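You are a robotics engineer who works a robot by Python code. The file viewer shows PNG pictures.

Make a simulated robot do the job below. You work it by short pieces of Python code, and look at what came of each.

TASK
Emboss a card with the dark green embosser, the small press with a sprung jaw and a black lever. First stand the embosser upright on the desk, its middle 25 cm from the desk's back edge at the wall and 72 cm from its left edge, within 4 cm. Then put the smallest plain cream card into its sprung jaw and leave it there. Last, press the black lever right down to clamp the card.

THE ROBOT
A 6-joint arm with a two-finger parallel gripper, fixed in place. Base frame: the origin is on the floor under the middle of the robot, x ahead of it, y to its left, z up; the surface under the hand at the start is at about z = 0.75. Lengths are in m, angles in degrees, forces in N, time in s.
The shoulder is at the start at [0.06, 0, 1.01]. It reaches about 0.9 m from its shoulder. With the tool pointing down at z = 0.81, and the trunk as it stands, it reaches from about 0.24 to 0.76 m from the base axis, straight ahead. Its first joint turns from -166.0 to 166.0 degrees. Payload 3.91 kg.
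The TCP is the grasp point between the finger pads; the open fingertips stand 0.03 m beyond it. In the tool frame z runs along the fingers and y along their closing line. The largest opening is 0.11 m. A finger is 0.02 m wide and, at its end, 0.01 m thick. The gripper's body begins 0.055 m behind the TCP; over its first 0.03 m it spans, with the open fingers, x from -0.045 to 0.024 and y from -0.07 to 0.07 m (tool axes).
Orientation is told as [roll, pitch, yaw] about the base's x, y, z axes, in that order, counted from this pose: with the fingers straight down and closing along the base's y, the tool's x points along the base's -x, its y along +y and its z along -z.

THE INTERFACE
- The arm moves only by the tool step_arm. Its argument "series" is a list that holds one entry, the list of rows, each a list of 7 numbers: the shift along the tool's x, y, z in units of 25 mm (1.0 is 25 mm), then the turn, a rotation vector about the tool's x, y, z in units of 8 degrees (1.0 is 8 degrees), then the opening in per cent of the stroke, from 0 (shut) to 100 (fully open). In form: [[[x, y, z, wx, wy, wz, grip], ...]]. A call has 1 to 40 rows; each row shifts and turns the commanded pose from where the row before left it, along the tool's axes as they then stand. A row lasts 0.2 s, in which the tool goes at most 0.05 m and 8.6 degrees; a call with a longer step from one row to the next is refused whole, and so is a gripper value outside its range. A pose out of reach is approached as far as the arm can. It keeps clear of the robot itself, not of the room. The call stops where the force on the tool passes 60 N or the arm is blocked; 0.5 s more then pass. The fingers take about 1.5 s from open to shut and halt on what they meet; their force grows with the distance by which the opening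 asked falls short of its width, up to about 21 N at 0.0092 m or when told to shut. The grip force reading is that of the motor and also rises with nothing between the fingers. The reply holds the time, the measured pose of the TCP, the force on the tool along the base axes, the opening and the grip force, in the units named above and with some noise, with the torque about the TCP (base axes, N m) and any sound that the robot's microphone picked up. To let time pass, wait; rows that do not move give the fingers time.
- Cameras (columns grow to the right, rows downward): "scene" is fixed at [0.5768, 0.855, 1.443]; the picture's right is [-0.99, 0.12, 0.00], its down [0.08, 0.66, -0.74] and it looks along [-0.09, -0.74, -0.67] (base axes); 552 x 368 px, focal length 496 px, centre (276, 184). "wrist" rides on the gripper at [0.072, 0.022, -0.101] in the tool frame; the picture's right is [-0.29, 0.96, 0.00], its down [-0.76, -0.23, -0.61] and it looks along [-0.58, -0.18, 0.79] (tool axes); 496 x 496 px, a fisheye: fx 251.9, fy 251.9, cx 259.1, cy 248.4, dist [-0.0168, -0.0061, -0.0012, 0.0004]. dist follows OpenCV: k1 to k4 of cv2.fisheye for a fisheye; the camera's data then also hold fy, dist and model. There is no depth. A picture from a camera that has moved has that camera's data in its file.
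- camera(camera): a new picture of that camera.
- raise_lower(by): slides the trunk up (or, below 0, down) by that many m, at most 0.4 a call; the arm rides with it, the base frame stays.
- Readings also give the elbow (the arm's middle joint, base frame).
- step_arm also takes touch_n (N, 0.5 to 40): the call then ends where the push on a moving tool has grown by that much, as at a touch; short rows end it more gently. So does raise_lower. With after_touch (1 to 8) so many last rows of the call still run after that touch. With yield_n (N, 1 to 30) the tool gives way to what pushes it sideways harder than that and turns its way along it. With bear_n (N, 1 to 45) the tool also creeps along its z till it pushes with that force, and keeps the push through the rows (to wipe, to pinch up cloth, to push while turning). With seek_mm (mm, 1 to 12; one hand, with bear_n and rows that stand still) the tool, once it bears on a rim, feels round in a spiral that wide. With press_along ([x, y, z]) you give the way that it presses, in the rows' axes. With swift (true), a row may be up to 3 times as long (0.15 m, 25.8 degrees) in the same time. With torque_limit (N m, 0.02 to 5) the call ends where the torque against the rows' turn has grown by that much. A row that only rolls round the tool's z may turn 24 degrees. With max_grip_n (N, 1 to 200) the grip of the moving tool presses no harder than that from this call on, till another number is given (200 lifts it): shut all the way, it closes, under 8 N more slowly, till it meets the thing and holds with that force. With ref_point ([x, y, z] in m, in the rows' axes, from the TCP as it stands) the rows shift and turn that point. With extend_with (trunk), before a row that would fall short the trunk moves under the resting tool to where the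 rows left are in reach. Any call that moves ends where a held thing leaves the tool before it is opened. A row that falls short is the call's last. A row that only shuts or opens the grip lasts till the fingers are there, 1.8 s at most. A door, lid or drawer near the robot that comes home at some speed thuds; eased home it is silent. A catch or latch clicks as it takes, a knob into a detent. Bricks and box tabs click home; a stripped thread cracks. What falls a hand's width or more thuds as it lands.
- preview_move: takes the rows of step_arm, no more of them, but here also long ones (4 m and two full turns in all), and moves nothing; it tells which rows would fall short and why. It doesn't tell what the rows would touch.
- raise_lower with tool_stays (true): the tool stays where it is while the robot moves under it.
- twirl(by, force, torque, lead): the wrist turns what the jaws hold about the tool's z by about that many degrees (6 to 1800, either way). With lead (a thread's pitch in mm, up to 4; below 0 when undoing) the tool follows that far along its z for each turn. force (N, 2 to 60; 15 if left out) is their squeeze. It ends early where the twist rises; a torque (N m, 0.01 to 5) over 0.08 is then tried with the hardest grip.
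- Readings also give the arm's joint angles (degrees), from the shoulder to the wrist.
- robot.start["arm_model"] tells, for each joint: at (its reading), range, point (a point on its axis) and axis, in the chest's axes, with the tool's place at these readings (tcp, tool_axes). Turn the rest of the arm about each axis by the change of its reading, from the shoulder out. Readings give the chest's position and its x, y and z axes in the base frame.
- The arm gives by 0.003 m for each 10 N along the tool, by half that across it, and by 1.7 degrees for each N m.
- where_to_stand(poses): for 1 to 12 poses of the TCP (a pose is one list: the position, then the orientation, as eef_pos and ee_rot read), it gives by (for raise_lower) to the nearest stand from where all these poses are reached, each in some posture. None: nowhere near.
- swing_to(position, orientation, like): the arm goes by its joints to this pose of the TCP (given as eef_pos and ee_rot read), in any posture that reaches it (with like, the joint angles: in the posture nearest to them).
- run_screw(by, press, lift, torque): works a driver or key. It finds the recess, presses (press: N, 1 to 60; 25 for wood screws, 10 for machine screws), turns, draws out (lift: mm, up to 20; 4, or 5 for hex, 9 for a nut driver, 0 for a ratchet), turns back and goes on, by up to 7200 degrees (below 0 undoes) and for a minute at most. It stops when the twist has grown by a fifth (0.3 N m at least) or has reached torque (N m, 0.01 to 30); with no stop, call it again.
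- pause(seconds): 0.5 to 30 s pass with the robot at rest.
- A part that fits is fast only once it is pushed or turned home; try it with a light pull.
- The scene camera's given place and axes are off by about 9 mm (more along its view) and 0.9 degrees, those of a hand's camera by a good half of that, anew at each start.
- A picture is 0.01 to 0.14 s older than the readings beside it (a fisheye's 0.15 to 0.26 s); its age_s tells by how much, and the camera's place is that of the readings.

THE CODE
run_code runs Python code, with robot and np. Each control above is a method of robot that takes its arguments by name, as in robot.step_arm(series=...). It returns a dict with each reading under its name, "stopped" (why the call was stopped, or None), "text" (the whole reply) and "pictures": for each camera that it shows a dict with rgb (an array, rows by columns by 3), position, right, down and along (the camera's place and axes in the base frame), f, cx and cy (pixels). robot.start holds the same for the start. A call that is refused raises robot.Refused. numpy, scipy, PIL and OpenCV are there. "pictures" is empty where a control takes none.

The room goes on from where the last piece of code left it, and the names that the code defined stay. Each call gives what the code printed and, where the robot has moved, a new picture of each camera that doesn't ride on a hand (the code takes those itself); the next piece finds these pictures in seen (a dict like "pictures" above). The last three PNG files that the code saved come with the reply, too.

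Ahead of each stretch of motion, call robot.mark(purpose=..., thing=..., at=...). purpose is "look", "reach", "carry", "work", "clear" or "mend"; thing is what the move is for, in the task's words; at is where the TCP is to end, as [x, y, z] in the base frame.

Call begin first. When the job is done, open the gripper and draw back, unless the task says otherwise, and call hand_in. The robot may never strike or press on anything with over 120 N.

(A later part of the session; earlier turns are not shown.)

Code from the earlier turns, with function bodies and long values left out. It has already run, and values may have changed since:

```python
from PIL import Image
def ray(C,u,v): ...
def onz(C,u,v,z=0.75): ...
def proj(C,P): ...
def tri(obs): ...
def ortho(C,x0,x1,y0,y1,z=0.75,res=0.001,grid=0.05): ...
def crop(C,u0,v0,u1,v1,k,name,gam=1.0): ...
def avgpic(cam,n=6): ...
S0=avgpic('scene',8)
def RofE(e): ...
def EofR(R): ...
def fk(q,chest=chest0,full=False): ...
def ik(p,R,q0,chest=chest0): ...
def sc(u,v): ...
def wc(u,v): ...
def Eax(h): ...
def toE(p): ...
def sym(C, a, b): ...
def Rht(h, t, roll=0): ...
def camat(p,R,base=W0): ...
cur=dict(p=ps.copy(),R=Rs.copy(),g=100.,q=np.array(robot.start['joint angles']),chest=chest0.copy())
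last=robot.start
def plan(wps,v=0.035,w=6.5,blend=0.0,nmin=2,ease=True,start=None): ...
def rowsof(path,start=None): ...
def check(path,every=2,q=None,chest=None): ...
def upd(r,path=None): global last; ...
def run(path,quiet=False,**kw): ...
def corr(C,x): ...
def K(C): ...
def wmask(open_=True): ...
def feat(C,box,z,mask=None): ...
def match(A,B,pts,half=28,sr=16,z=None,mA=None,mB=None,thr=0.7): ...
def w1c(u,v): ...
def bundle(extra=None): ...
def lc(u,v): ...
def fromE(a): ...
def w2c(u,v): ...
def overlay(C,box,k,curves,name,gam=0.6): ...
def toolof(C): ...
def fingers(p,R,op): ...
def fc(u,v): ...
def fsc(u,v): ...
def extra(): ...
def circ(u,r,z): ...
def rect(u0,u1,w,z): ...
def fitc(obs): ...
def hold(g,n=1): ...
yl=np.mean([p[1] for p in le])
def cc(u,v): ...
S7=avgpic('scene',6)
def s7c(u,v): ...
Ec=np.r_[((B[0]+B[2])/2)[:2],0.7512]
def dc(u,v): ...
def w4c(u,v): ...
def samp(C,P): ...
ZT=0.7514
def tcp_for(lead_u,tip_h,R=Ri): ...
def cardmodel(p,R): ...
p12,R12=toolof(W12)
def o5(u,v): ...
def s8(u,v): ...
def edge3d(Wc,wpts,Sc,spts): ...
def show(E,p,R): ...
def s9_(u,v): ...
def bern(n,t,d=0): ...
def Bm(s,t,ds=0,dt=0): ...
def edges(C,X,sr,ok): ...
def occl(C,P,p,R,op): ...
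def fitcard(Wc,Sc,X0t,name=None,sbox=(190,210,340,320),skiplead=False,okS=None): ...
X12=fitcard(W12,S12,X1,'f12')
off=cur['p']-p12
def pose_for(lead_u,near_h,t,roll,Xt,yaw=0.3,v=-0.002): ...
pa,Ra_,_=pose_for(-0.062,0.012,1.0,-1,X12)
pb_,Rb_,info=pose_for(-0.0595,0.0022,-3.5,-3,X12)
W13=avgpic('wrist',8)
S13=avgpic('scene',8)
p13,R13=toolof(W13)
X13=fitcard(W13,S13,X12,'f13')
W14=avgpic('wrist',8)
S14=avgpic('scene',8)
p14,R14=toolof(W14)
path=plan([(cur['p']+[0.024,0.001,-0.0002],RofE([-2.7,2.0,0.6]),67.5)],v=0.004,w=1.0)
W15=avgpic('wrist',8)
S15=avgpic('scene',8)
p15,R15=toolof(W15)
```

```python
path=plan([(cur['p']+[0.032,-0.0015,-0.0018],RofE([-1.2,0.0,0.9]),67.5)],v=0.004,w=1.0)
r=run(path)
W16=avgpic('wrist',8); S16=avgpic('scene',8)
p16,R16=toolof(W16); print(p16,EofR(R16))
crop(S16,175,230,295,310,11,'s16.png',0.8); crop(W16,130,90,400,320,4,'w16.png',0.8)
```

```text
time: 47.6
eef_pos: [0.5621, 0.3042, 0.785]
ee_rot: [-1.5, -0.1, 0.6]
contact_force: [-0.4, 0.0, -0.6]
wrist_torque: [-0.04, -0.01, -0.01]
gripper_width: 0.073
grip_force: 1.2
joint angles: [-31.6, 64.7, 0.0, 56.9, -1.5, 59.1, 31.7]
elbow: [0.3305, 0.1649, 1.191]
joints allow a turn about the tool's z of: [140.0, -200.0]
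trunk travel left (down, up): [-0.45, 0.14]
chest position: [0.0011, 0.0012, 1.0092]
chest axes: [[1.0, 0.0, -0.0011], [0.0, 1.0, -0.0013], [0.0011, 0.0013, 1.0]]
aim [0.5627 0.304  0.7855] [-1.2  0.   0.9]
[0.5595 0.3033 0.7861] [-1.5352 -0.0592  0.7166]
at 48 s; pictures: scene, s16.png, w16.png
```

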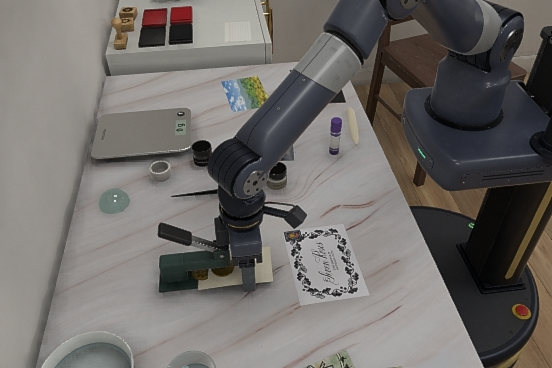

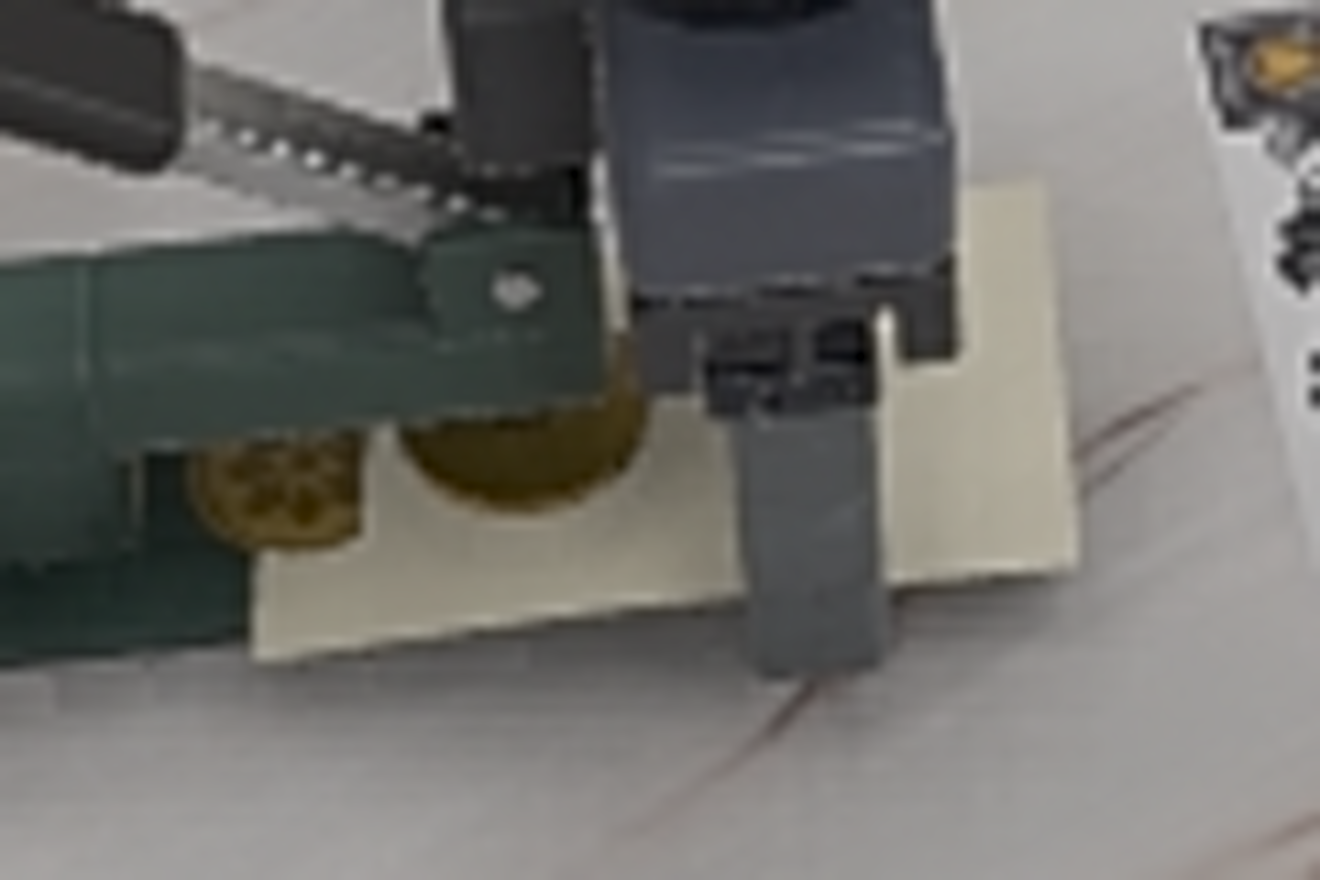

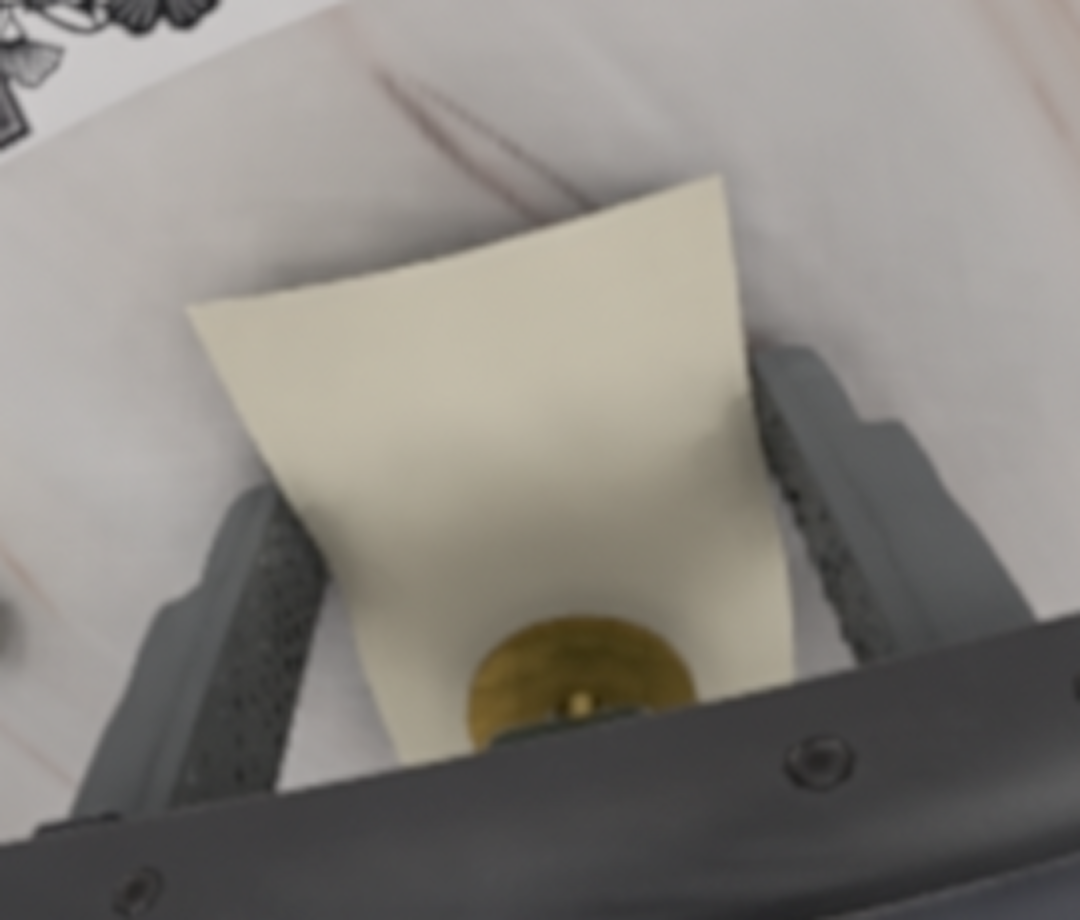

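```python
pu=np.array([0.562,0.303,0.865])
robot.mark(purpose='clear',thing='the smallest plain cream card',at=pu.tolist())
path=[(cur['p'].copy(),cur['R'].copy(),84)]+plan([(cur['p']+[-0.002,0,0.03],RofE([0,-2,0.5]),84),(pu,Rht(0,12),80)],v=0.018,w=4,blend=0.5,start=dict(cur,g=84))
r=run(path)
W17=avgpic('wrist',6); S17=avgpic('scene',6)
crop(S17,145,205,295,310,9,'s17.png',0.8); crop(W17,110,60,400,320,4,'w17.png',0.8)
Eh=np.radians(-0.4)
PV=np.array([-0.034,0.064])
def lev(r_,h,a,v=0):
    a=np.radians(a); return fromE([PV[0]+r_*np.cos(a)-h*np.sin(a),v,PV[1]+r_*np.sin(a)+h*np.cos(a)])
def pad(a,h=0.008): return [lev(0.058,h,a,0.013),lev(0.110,h,a,0.013),lev(0.110,h,a,-0.013),lev(0.058,h,a,-0.013),lev(0.058,h,a,0.013)]
overlay(S7,(140,200,270,310),9,[pad(31.5),pad(31.5,-0.007),[lev(0,0,0,0.016),lev(0,0,0,-0.016)]],'lev.png');
```

```text
time: 50.0
eef_pos: [0.5613, 0.303, 0.8641]
ee_rot: [-0.3, -12.0, 0.2]
contact_force: [1.0, 0.9, 0.1]
wrist_torque: [0.0, 0.02, -0.02]
gripper_width: 0.09
grip_force: 0.0
joint angles: [-33.5, 52.3, 0.0, 66.7, -8.7, 51.3, 38.2]
elbow: [0.2836, 0.1495, 1.2543]
joints allow a turn about the tool's z of: [130.0, -210.0]
trunk travel left (down, up): [-0.45, 0.14]
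chest position: [0.0009, 0.0011, 1.0092]
chest axes: [[1.0, 0.0, -0.0009], [0.0, 1.0, -0.0012], [0.0009, 0.0012, 1.0]]
aim [0.562 0.303 0.865] [ -0. -12.   0.]
at 50 s; pictures: scene, s17.png, w17.png, lev.png
```

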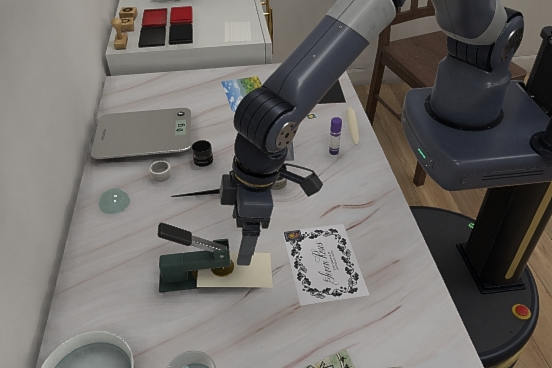

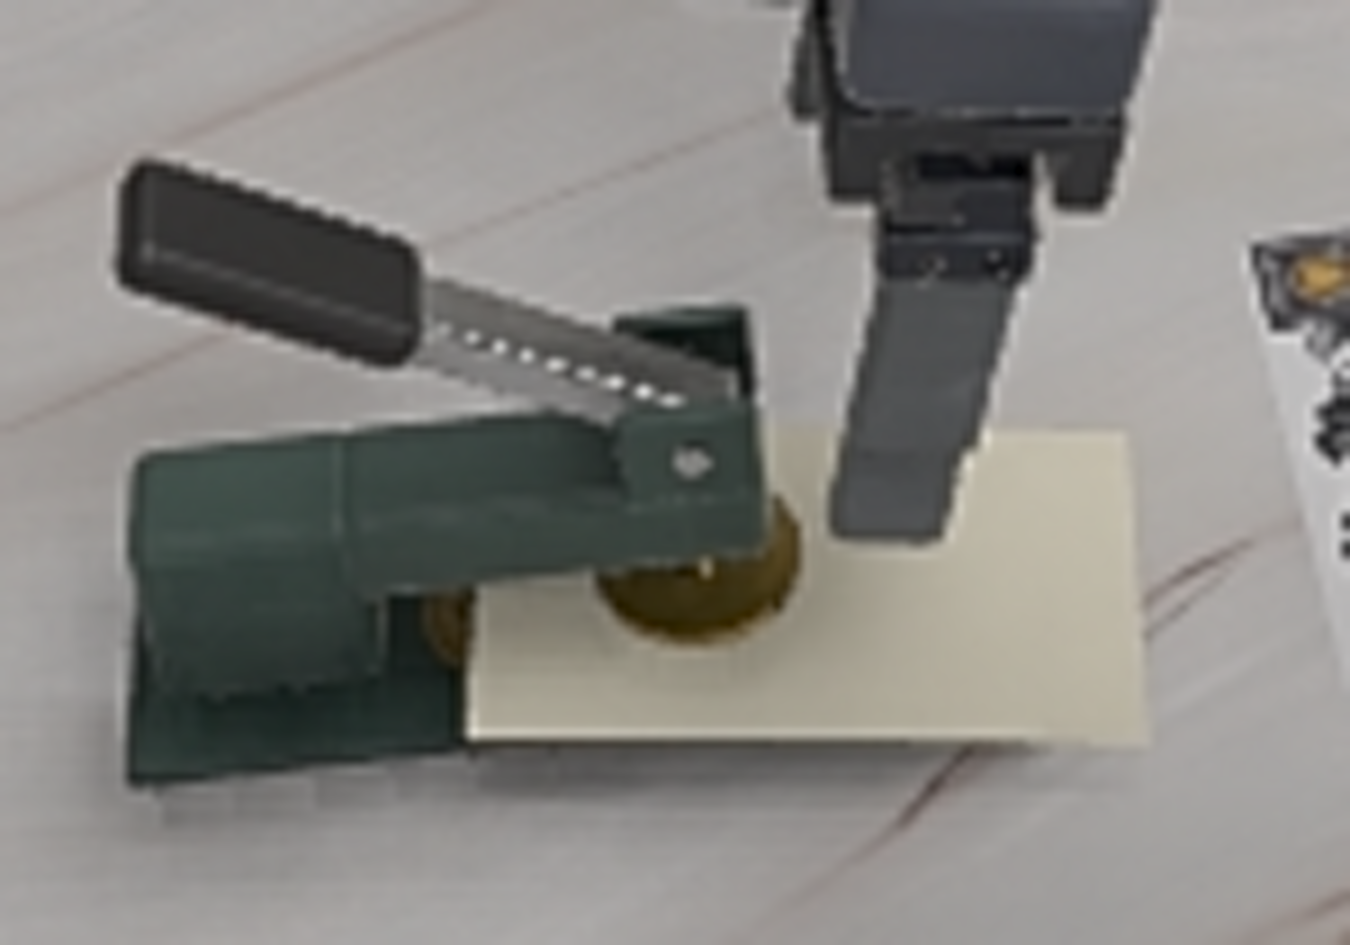

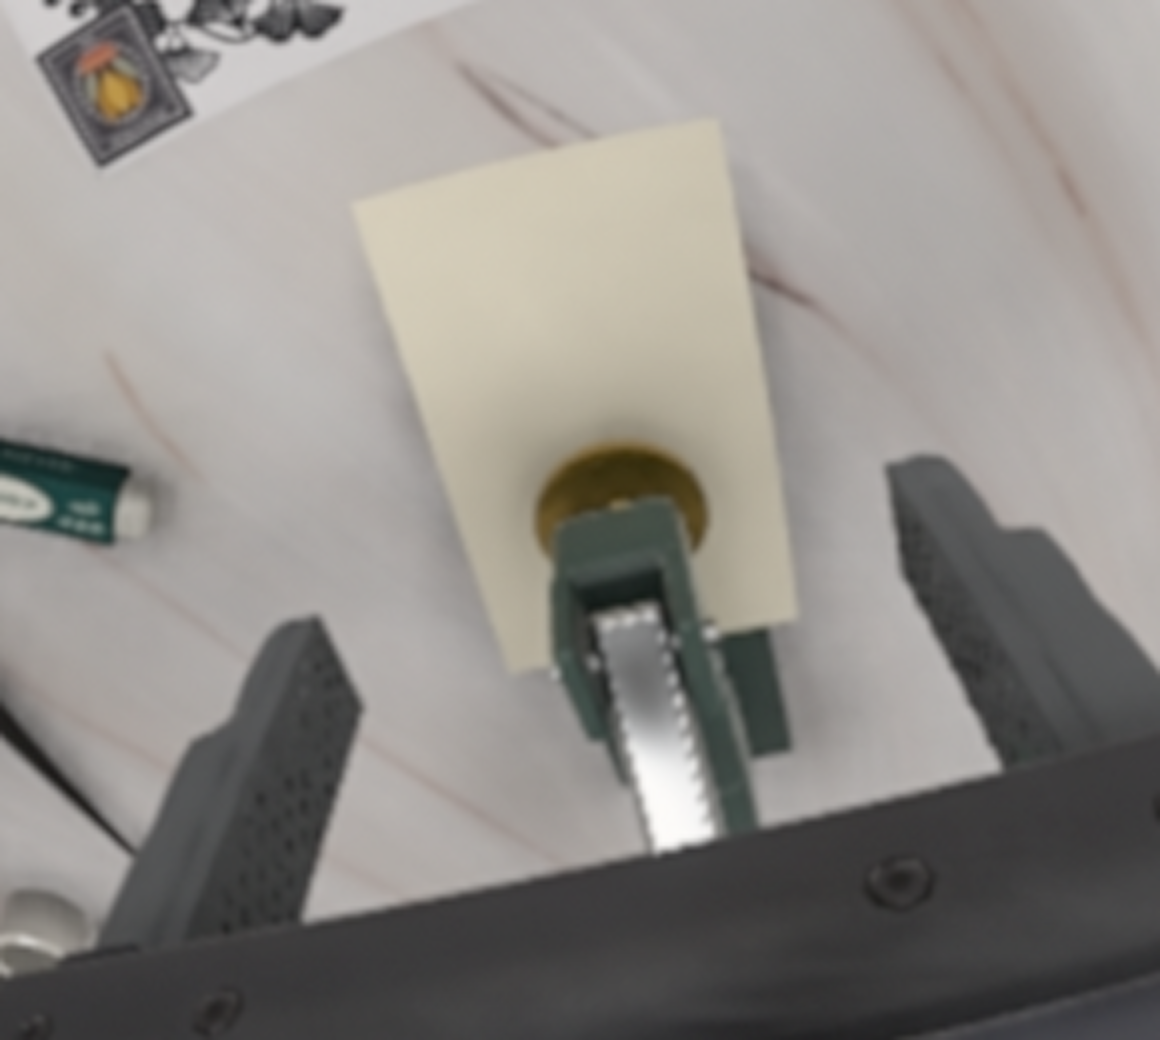

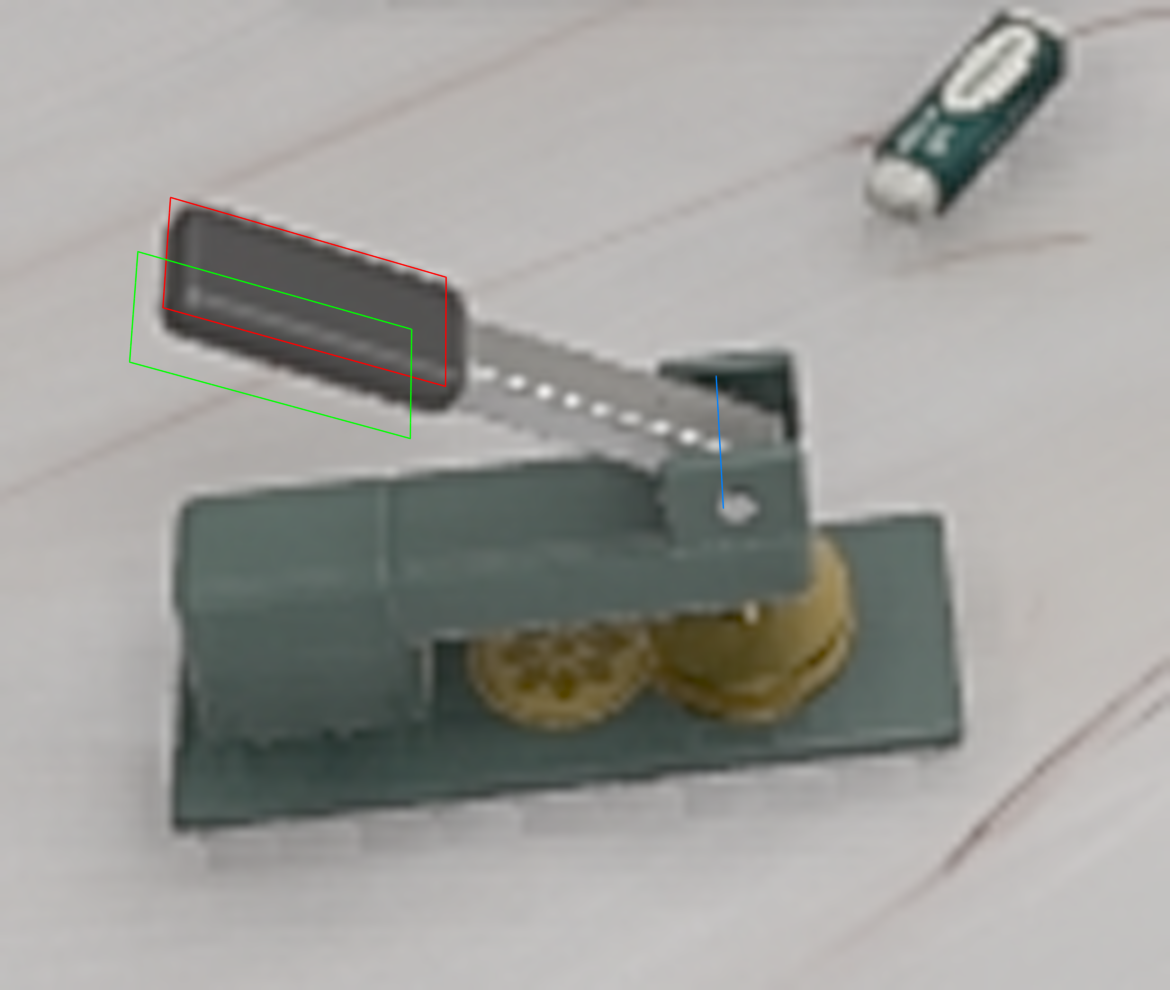

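```python
PV=np.array([-0.036,0.064])
def press_pose(a,gap=0.0,r_=0.090):
    t=np.interp(a,[-20,0,31.5],[10,12,33]); R=Rht(-0.4,t)
    c=lev(r_,0.006+gap,a)
    return c-R@np.array([0.009,0,0.03])+[0.001,-0.0003,0.0005],R
pp0,Rp0=press_pose(31.5,0.010)
robot.mark(purpose='reach',thing="the embosser's black lever",at=press_pose(31.5)[0].tolist())
path=plan([((0.605,0.302,0.900),Rht(0,23),5),(pp0,Rp0,0)],v=0.016,w=4,blend=0.8)
q=check(path,3); check([(*press_pose(a),0) for a in [31,20,10,0,-10,-15]],1,q)
r=run(path,max_grip_n=200)
W18=avgpic('wrist',6); S18=avgpic('scene',6); p18,R18=toolof(W18); print(p18)
overlay(W18,(170,80,350,300),5,[pad(31.5,0.006),[lev(0.09,0.006,31.5,0.009),lev(0.09,0.006,31.5,-0.009)]],'w18.png'); crop(S18,135,180,295,310,8,'s18.png',0.7)
```

```text
0 [0.566  0.3029 0.8683] [-33.  52.   0.  66.  -9.  51.  39.] 0.0
3 [0.5997 0.3021 0.8941] [-33.  51.   0.  65. -16.  47.  42.] 0.0
6 [0.6444 0.3013 0.9045] [-32.  54.   0.  61. -24.  42.  47.] 0.0
8 [0.6608 0.301  0.9064] [-32.  55.   0.  60. -27.  40.  49.] 0.0
0 [0.6667 0.3009 0.8973] [-31.  56.   0.  58. -26.  40.  48.] 0.0
1 [0.679  0.3008 0.8831] [-30.  61.   0.  49. -16.  49.  38.] 0.0
2 [0.6877 0.3008 0.8685] [-28.  66.   0.  39. -10.  58.  33.] 0.0
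3 [0.6938 0.3007 0.8529] [-27.  73.   0.  28.  -6.  68.  29.] 0.0
4 [0.694  0.3007 0.8371] [-27.  75.   0.  27.  -5.  69.  29.] 0.0
5 [0.6931 0.3007 0.8293] [-27.  75.   0.  27.  -5.  69.  29.] 0.0
time: 52.3
eef_pos: [0.6608, 0.3013, 0.9075]
ee_rot: [-0.4, -33.0, 0.0]
contact_force: [0.3, 0.6, -1.2]
wrist_torque: [0.01, 0.0, 0.01]
gripper_width: 0.0002
grip_force: 16.4
joint angles: [-31.8, 54.5, 0.0, 59.7, -27.0, 40.3, 48.8]
elbow: [0.2937, 0.1476, 1.2472]
joints allow a turn about the tool's z of: [120.0, -220.0]
trunk travel left (down, up): [-0.45, 0.14]
chest position: [0.001, 0.0011, 1.0092]
chest axes: [[1.0, 0.0, -0.001], [0.0, 1.0, -0.0012], [0.001, 0.0012, 1.0]]
aim [0.6608 0.301  0.9064] [ -0.  -33.   -0.4]
[0.6599 0.3009 0.9089]
at 52 s; pictures: scene, w18.png, s18.png
```

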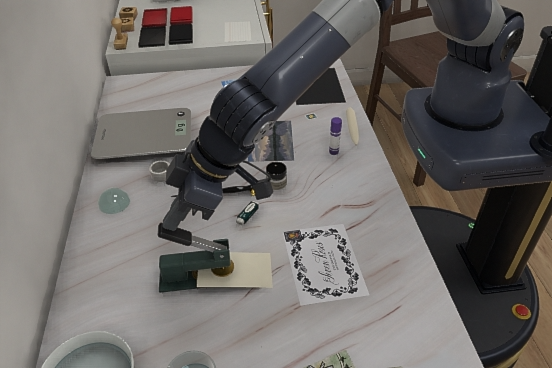

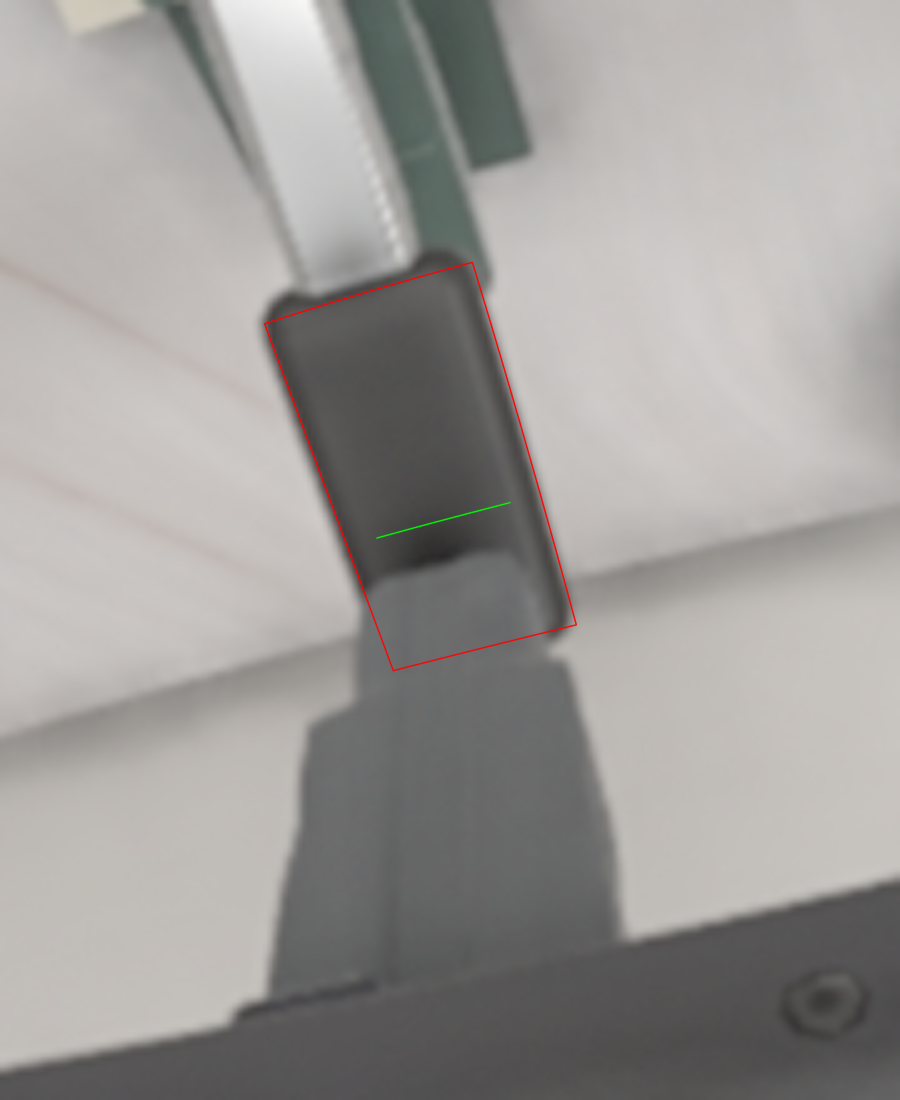

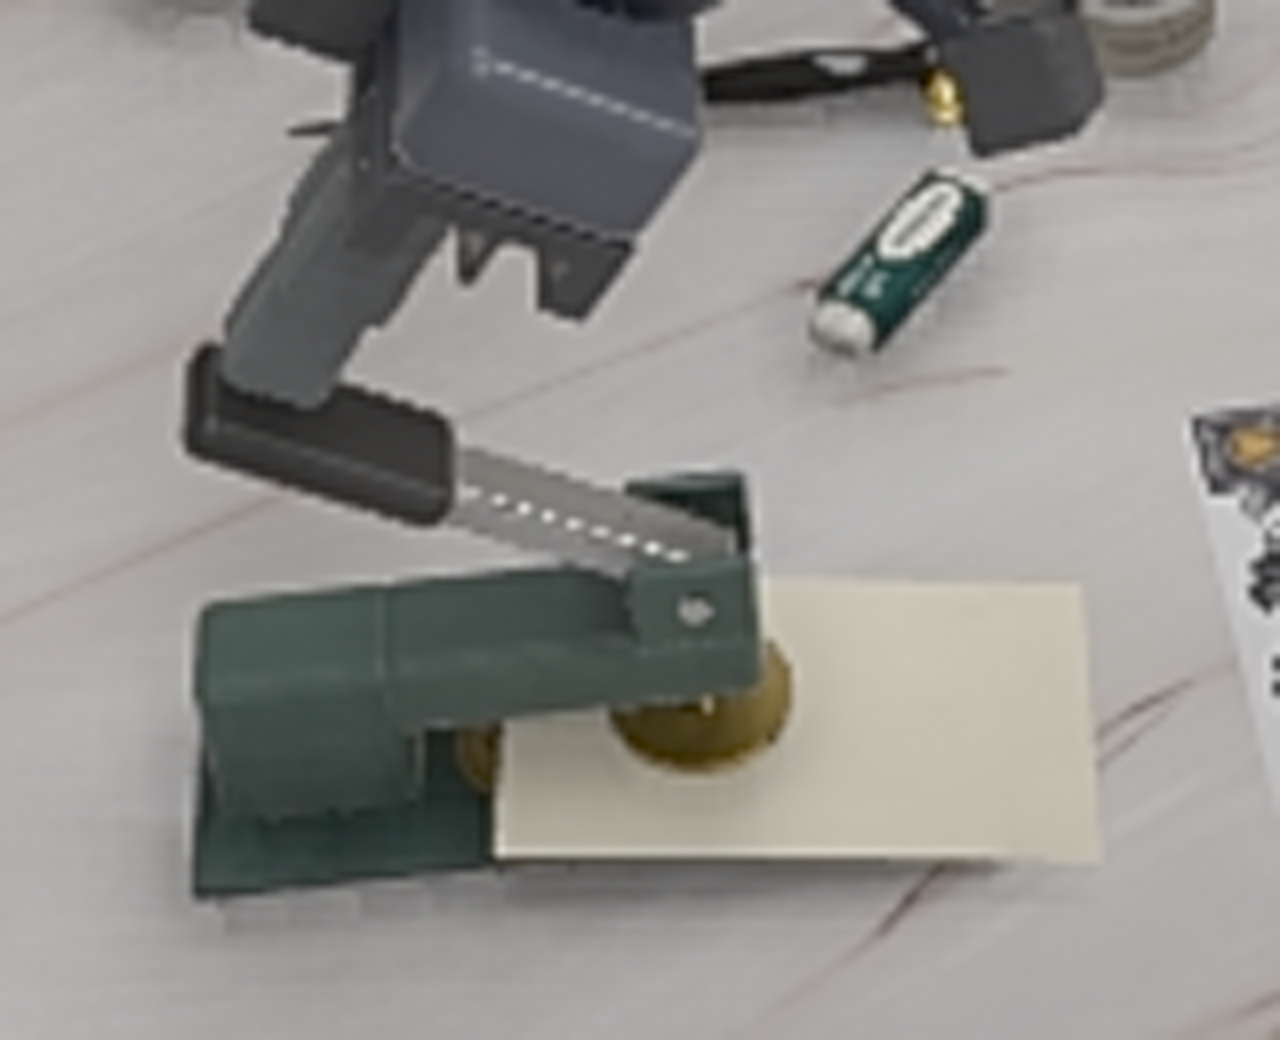

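```python
robot.mark(purpose='work',thing="the embosser's black lever",at=press_pose(-3)[0].tolist())
path=[(*press_pose(31.5,g),0) for g in (0.007,0.003,0.0)]+[(*press_pose(a),0) for a in np.arange(29,7,-2.5)]
r=run(path)
W19=avgpic('wrist',4); S19=avgpic('scene',6)
def levang():
    p=np.array(last['eef_pos']); R=RofE(last['ee_rot']); c=toE(p+R@np.array([0.009,0,0.03])); d=c[[0,2]]-PV
    return np.degrees(np.arctan2(d[1],d[0])-np.arcsin(0.006/np.linalg.norm(d))),np.linalg.norm(d)
print(levang())
overlay(S19,(135,190,295,310),8,[pad(levang()[0],0.006)],'s19.png',0.7); crop(W19,120,0,380,290,4,'w19.png',0.7)
```

```text
time: 55.0
eef_pos: [0.6852, 0.3012, 0.8735]
ee_rot: [0.3, -18.0, -0.4]
contact_force: [-3.6, 0.5, 11.4]
wrist_torque: [0.04, 0.15, 0.03]
gripper_width: 0.0002
grip_force: 16.2
joint angles: [-28.1, 66.0, 0.0, 39.0, -9.7, 59.2, 32.4]
elbow: [0.3464, 0.1509, 1.1826]
joints allow a turn about the tool's z of: [140.0, -200.0]
trunk travel left (down, up): [-0.45, 0.14]
chest position: [-0.0009, 0.0015, 1.0094]
chest axes: [[1.0, 0.0, -0.0001], [0.0, 1.0, -0.0009], [0.0001, 0.0009, 1.0]]
aim [0.6885 0.3008 0.867 ] [  0.  -18.   -0.4]
(np.float64(13.650962724082536), np.float64(0.08984652701423895))
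at 55 s; pictures: scene, s19.png, w19.png
```

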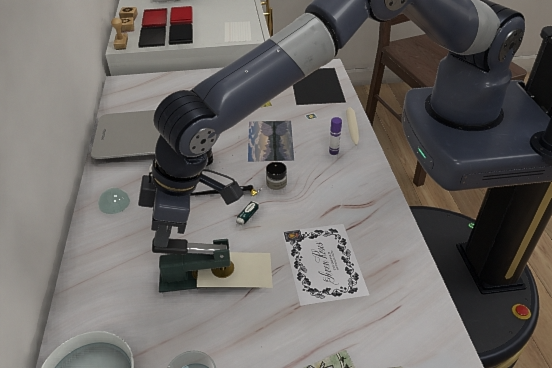

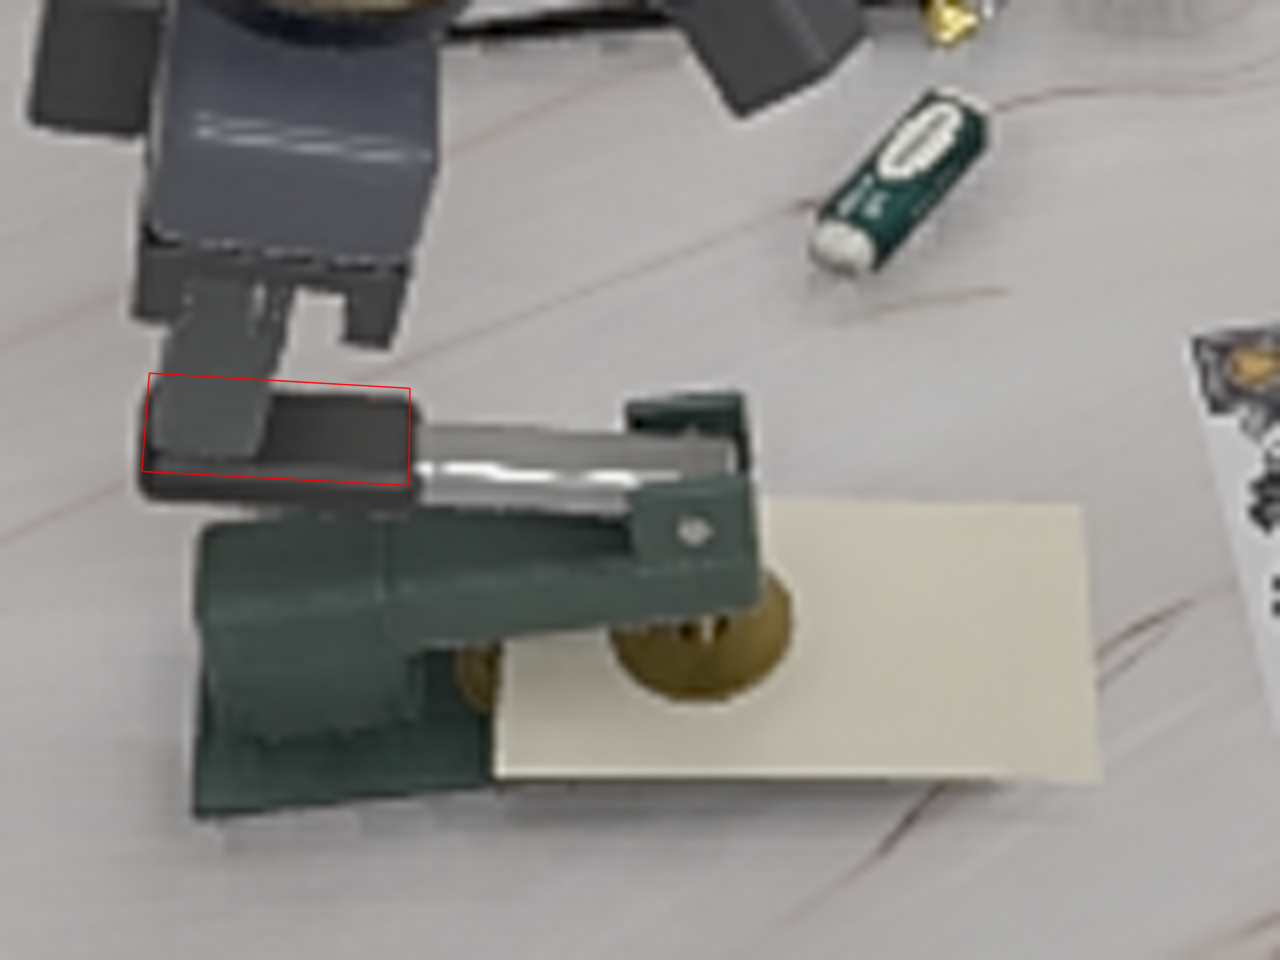

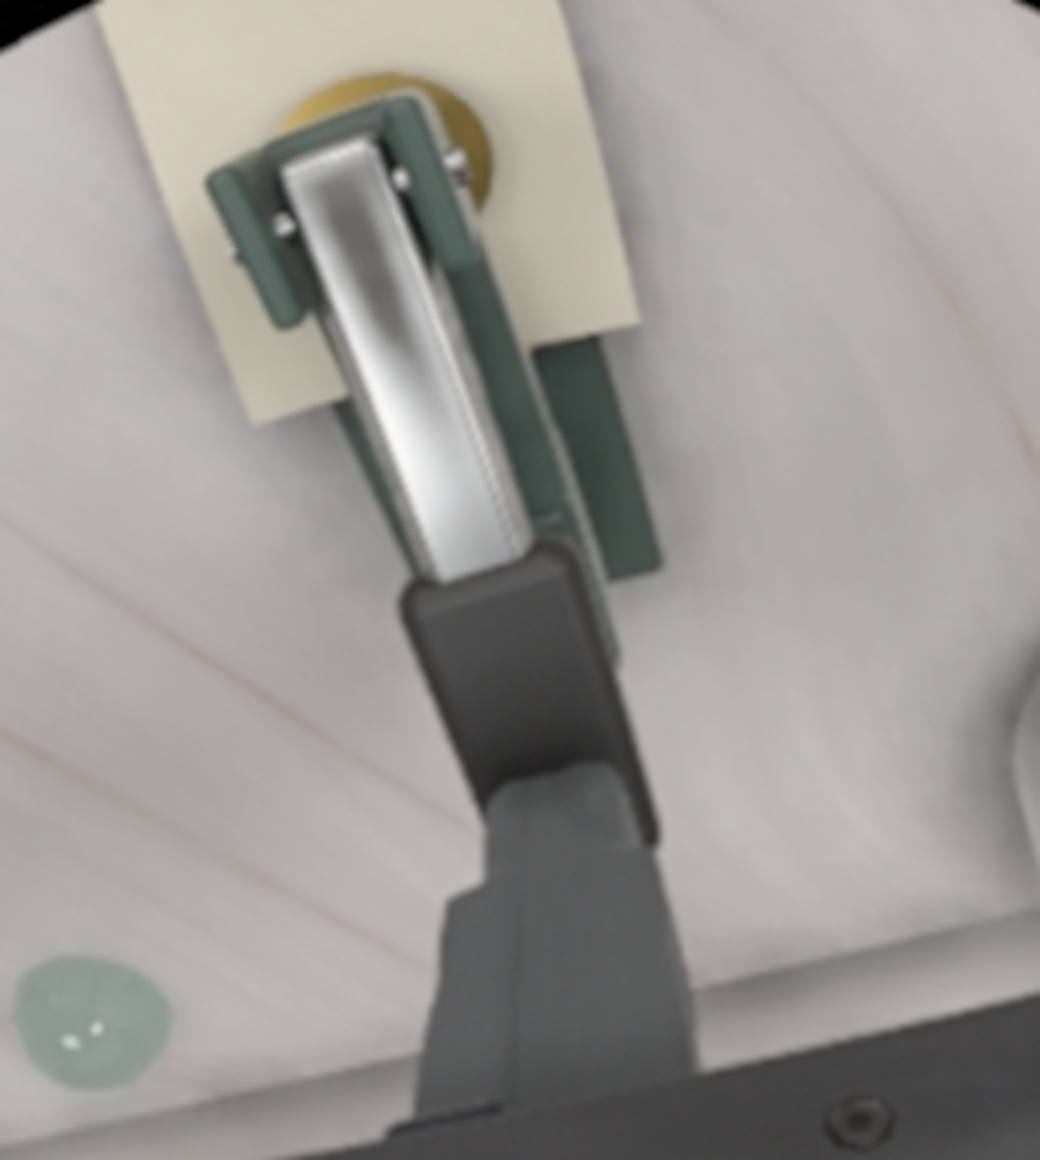

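```python
path=[(*press_pose(a),0) for a in np.arange(6.5,-4,-2.5)]
r=run(path); print(levang())
S20=avgpic('scene',6)
overlay(S20,(135,190,295,310),8,[pad(levang()[0],0.006)],'s20.png',0.7);
```

```text
time: 56.5
eef_pos: [0.6917, 0.3017, 0.857]
ee_rot: [0.0, -12.0, -0.2]
contact_force: [-0.5, 0.4, 18.2]
wrist_torque: [0.0, 0.08, 0.04]
gripper_width: 0.0002
grip_force: 16.8
joint angles: [-27.0, 72.2, 0.0, 28.5, -5.8, 68.7, 28.9]
elbow: [0.3631, 0.1538, 1.1503]
joints allow a turn about the tool's z of: [140.0, -200.0]
trunk travel left (down, up): [-0.45, 0.14]
chest position: [-0.0009, 0.0013, 1.0095]
chest axes: [[1.0, 0.0001, -0.0001], [-0.0001, 1.0, -0.0008], [0.0001, 0.0008, 1.0]]
aim [0.6942 0.3007 0.8474] [  0.   -11.65  -0.4 ]
(np.float64(2.946325988173699), np.float64(0.08954481642828174))
at 56 s; pictures: scene, s20.png
```

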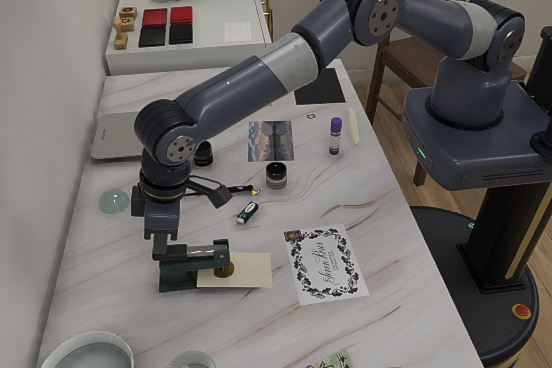

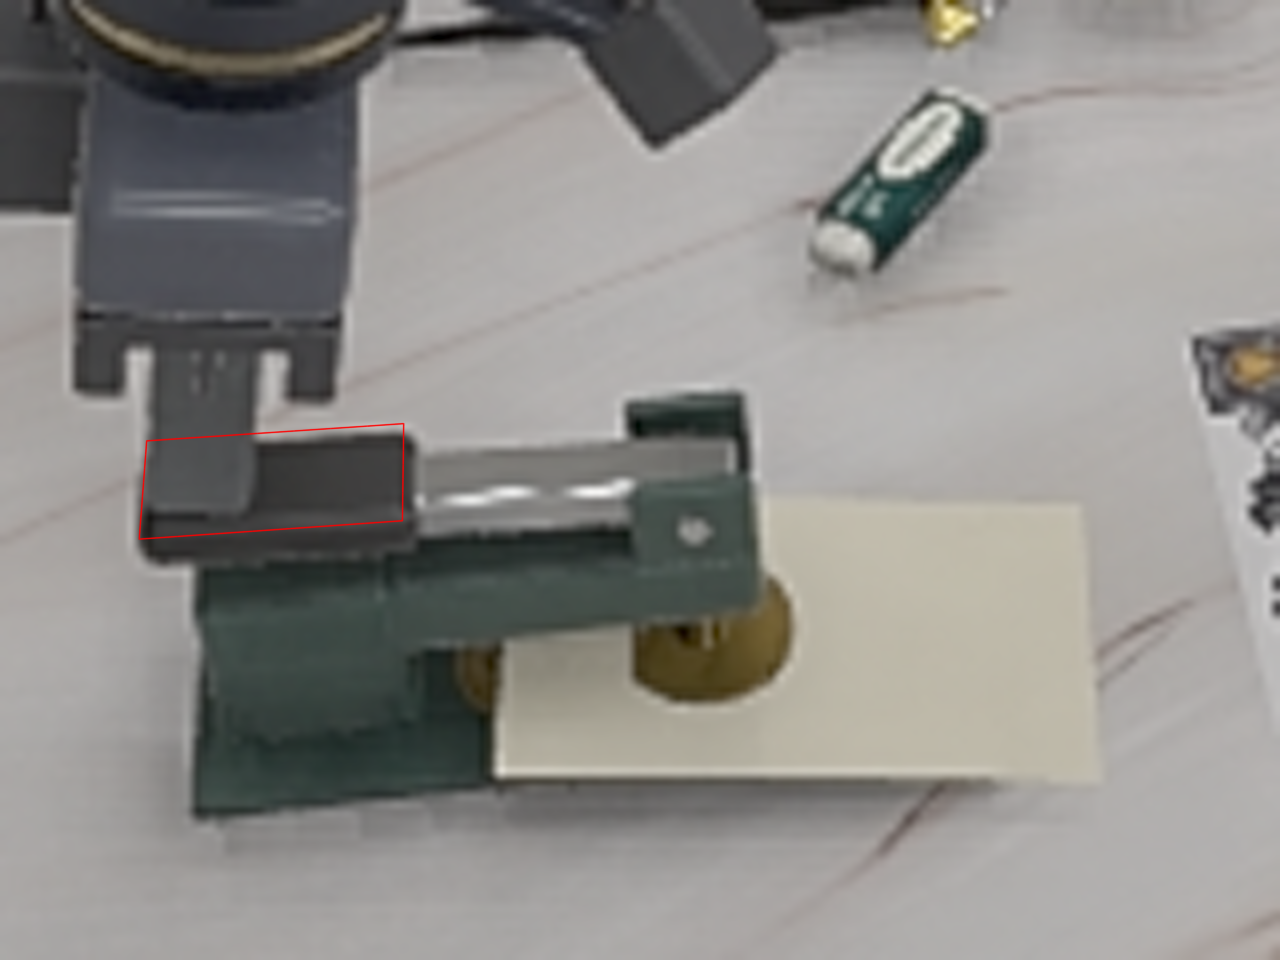

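```python
path=[(cur['p']+[0,0,-d],cur['R'].copy(),0) for d in (0.002,0.004,0.006,0.008)]
r=run(path); print(levang())
S21=avgpic('scene',6); W21=avgpic('wrist',6); print(toolof(W21)[0])
overlay(S21,(135,190,295,310),8,[pad(0,0.006)],'s21.png',0.7);
```

```text
time: 57.7
eef_pos: [0.693, 0.3006, 0.8515]
ee_rot: [0.2, -12.3, -0.2]
contact_force: [0.1, 0.4, 20.8]
wrist_torque: [0.0, 0.06, 0.0]
gripper_width: 0.0002
grip_force: 16.3
joint angles: [-27.0, 72.6, 0.0, 28.7, -5.9, 67.8, 29.0]
elbow: [0.3598, 0.1546, 1.1454]
joints allow a turn about the tool's z of: [140.0, -200.0]
trunk travel left (down, up): [-0.45, 0.14]
chest position: [-0.0011, 0.0012, 1.0094]
chest axes: [[1.0, -0.0001, 0.0], [0.0001, 1.0, -0.0007], [0.0, 0.0007, 1.0]]
heard: thud
aim [0.6942 0.3007 0.8394] [  0.   -11.65  -0.4 ]
(np.float64(-0.588721513823773), np.float64(0.09052995808478241))
[0.6924 0.3017 0.8521]
at 58 s; pictures: scene, s21.png
```

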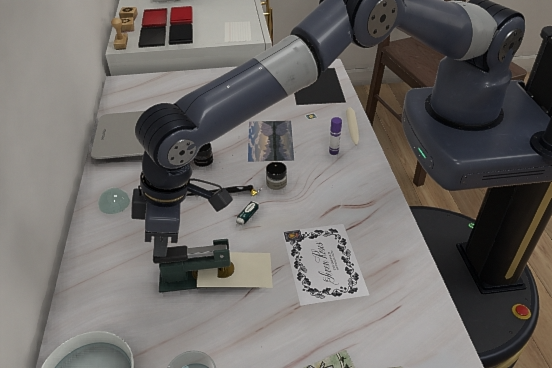

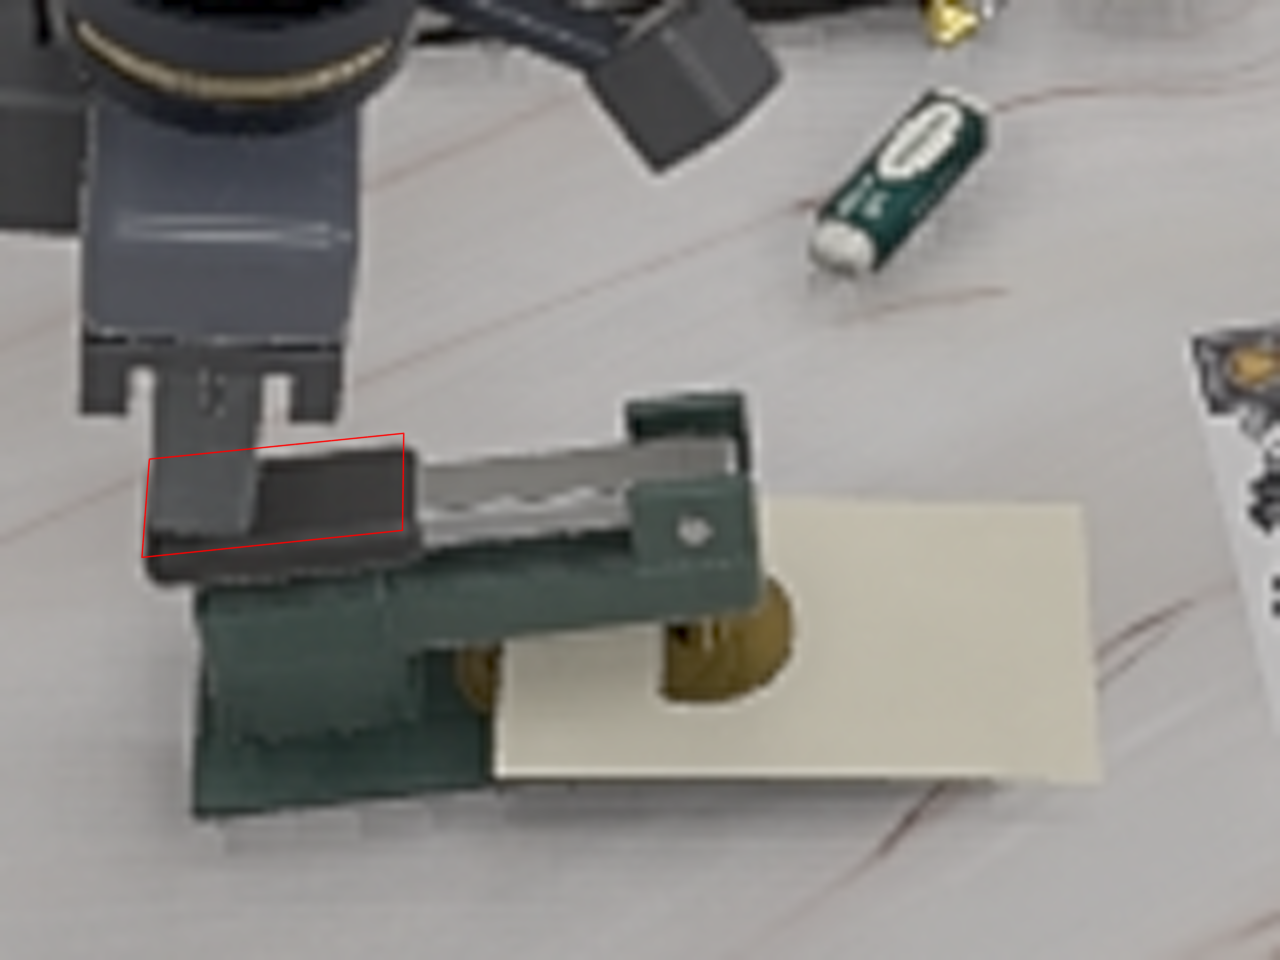

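```python
path=[(cur['p']+[0,0,-d],cur['R'].copy(),0) for d in (0.002,0.004,0.006,0.008)]
r=run(path); print(levang())
S22=avgpic('scene',6); W22=avgpic('wrist',6); print(toolof(W22)[0])
overlay(S22,(135,190,295,310),8,[pad(0,0.006)],'s22.png',0.7);
```

```text
time: 58.7
eef_pos: [0.6929, 0.3006, 0.8514]
ee_rot: [0.1, -12.3, -0.3]
contact_force: [-3.3, -1.9, 34.2]
wrist_torque: [-0.04, 0.2, -0.02]
gripper_width: 0.0002
grip_force: 16.4
joint angles: [-27.0, 72.9, 0.0, 28.3, -5.9, 67.9, 29.0]
elbow: [0.3603, 0.1538, 1.147]
joints allow a turn about the tool's z of: [140.0, -200.0]
trunk travel left (down, up): [-0.45, 0.14]
chest position: [-0.0013, -0.0002, 1.0088]
chest axes: [[1.0, 0.0001, 0.0011], [-0.0001, 1.0, -0.0002], [-0.0011, 0.0002, 1.0]]
aim [0.6942 0.3007 0.8314] [  0.   -11.65  -0.4 ]
(np.float64(-0.6529542093305052), np.float64(0.0904248491832963))
[0.6924 0.3017 0.852 ]
at 59 s; pictures: scene, s22.png
```

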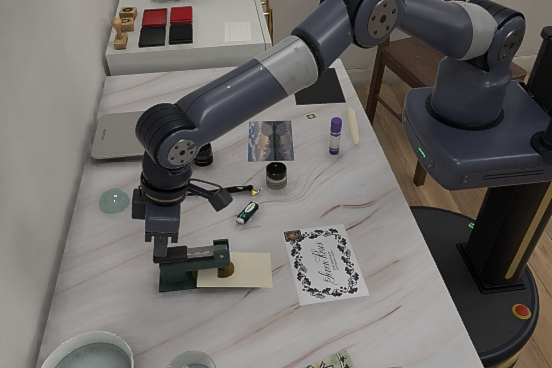

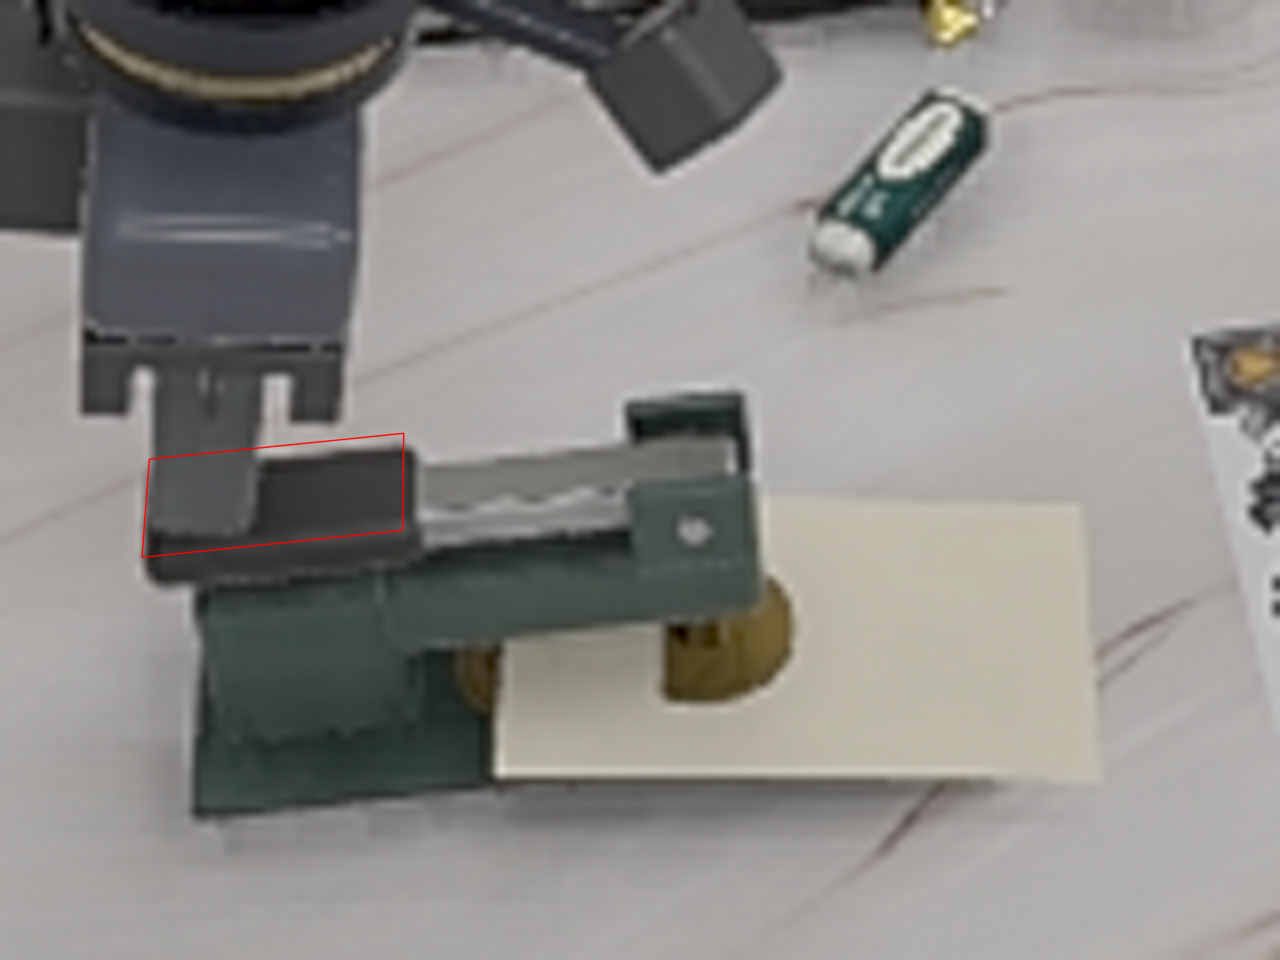

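```python
pend=np.array([0.56,0.30,0.99])
robot.mark(purpose='clear',thing="the embosser's black lever",at=pend.tolist())
path=[(*press_pose(a),0) for a in [-11,-7,-3,1,5,9,13,17,21,25,28.5,31.5]]+[(*press_pose(31.5,g),0) for g in (0.005,0.012)]
st=dict(p=path[-1][0],R=path[-1][1],g=0)
path+=plan([(pend,Rht(0,25),100)],v=0.022,start=st)
r=run(path)
S23=avgpic('scene',8); W23=avgpic('wrist',6)
overlay(S23,(135,190,295,310),8,[rect(-0.073,0.073,0.027,0.004)],'s23.png',0.7); crop(W23,90,20,420,320,4,'w23.png',0.8)
Image.fromarray(np.vstack([S0['rgb'],S23['rgb']])).resize((1104,1472),Image.LANCZOS).save('cmp.png')
print('from back',0.8865-Ec[0],'from left',yl-Ec[1])
```

```text
time: 63.6
eef_pos: [0.5573, 0.3002, 0.9894]
ee_rot: [-0.4, -25.0, 0.3]
contact_force: [-0.5, -0.6, -0.5]
wrist_torque: [0.02, 0.0, 0.01]
gripper_width: 0.1102
grip_force: 0.1
joint angles: [-36.2, 37.9, 0.0, 71.3, -18.8, 51.8, 45.2]
elbow: [0.2234, 0.1188, 1.3153]
joints allow a turn about the tool's z of: [120.0, -210.0]
trunk travel left (down, up): [-0.45, 0.14]
chest position: [0.0008, 0.0004, 1.0087]
chest axes: [[1.0, 0.0, -0.0007], [0.0, 1.0, -0.0011], [0.0007, 0.0011, 1.0]]
aim [0.56 0.3  0.99] [  0. -25.   0.]
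from back 0.25028619978001876 from left 0.7193033467268195
at 64 s; pictures: scene, s23.png, w23.png, cmp.png
```

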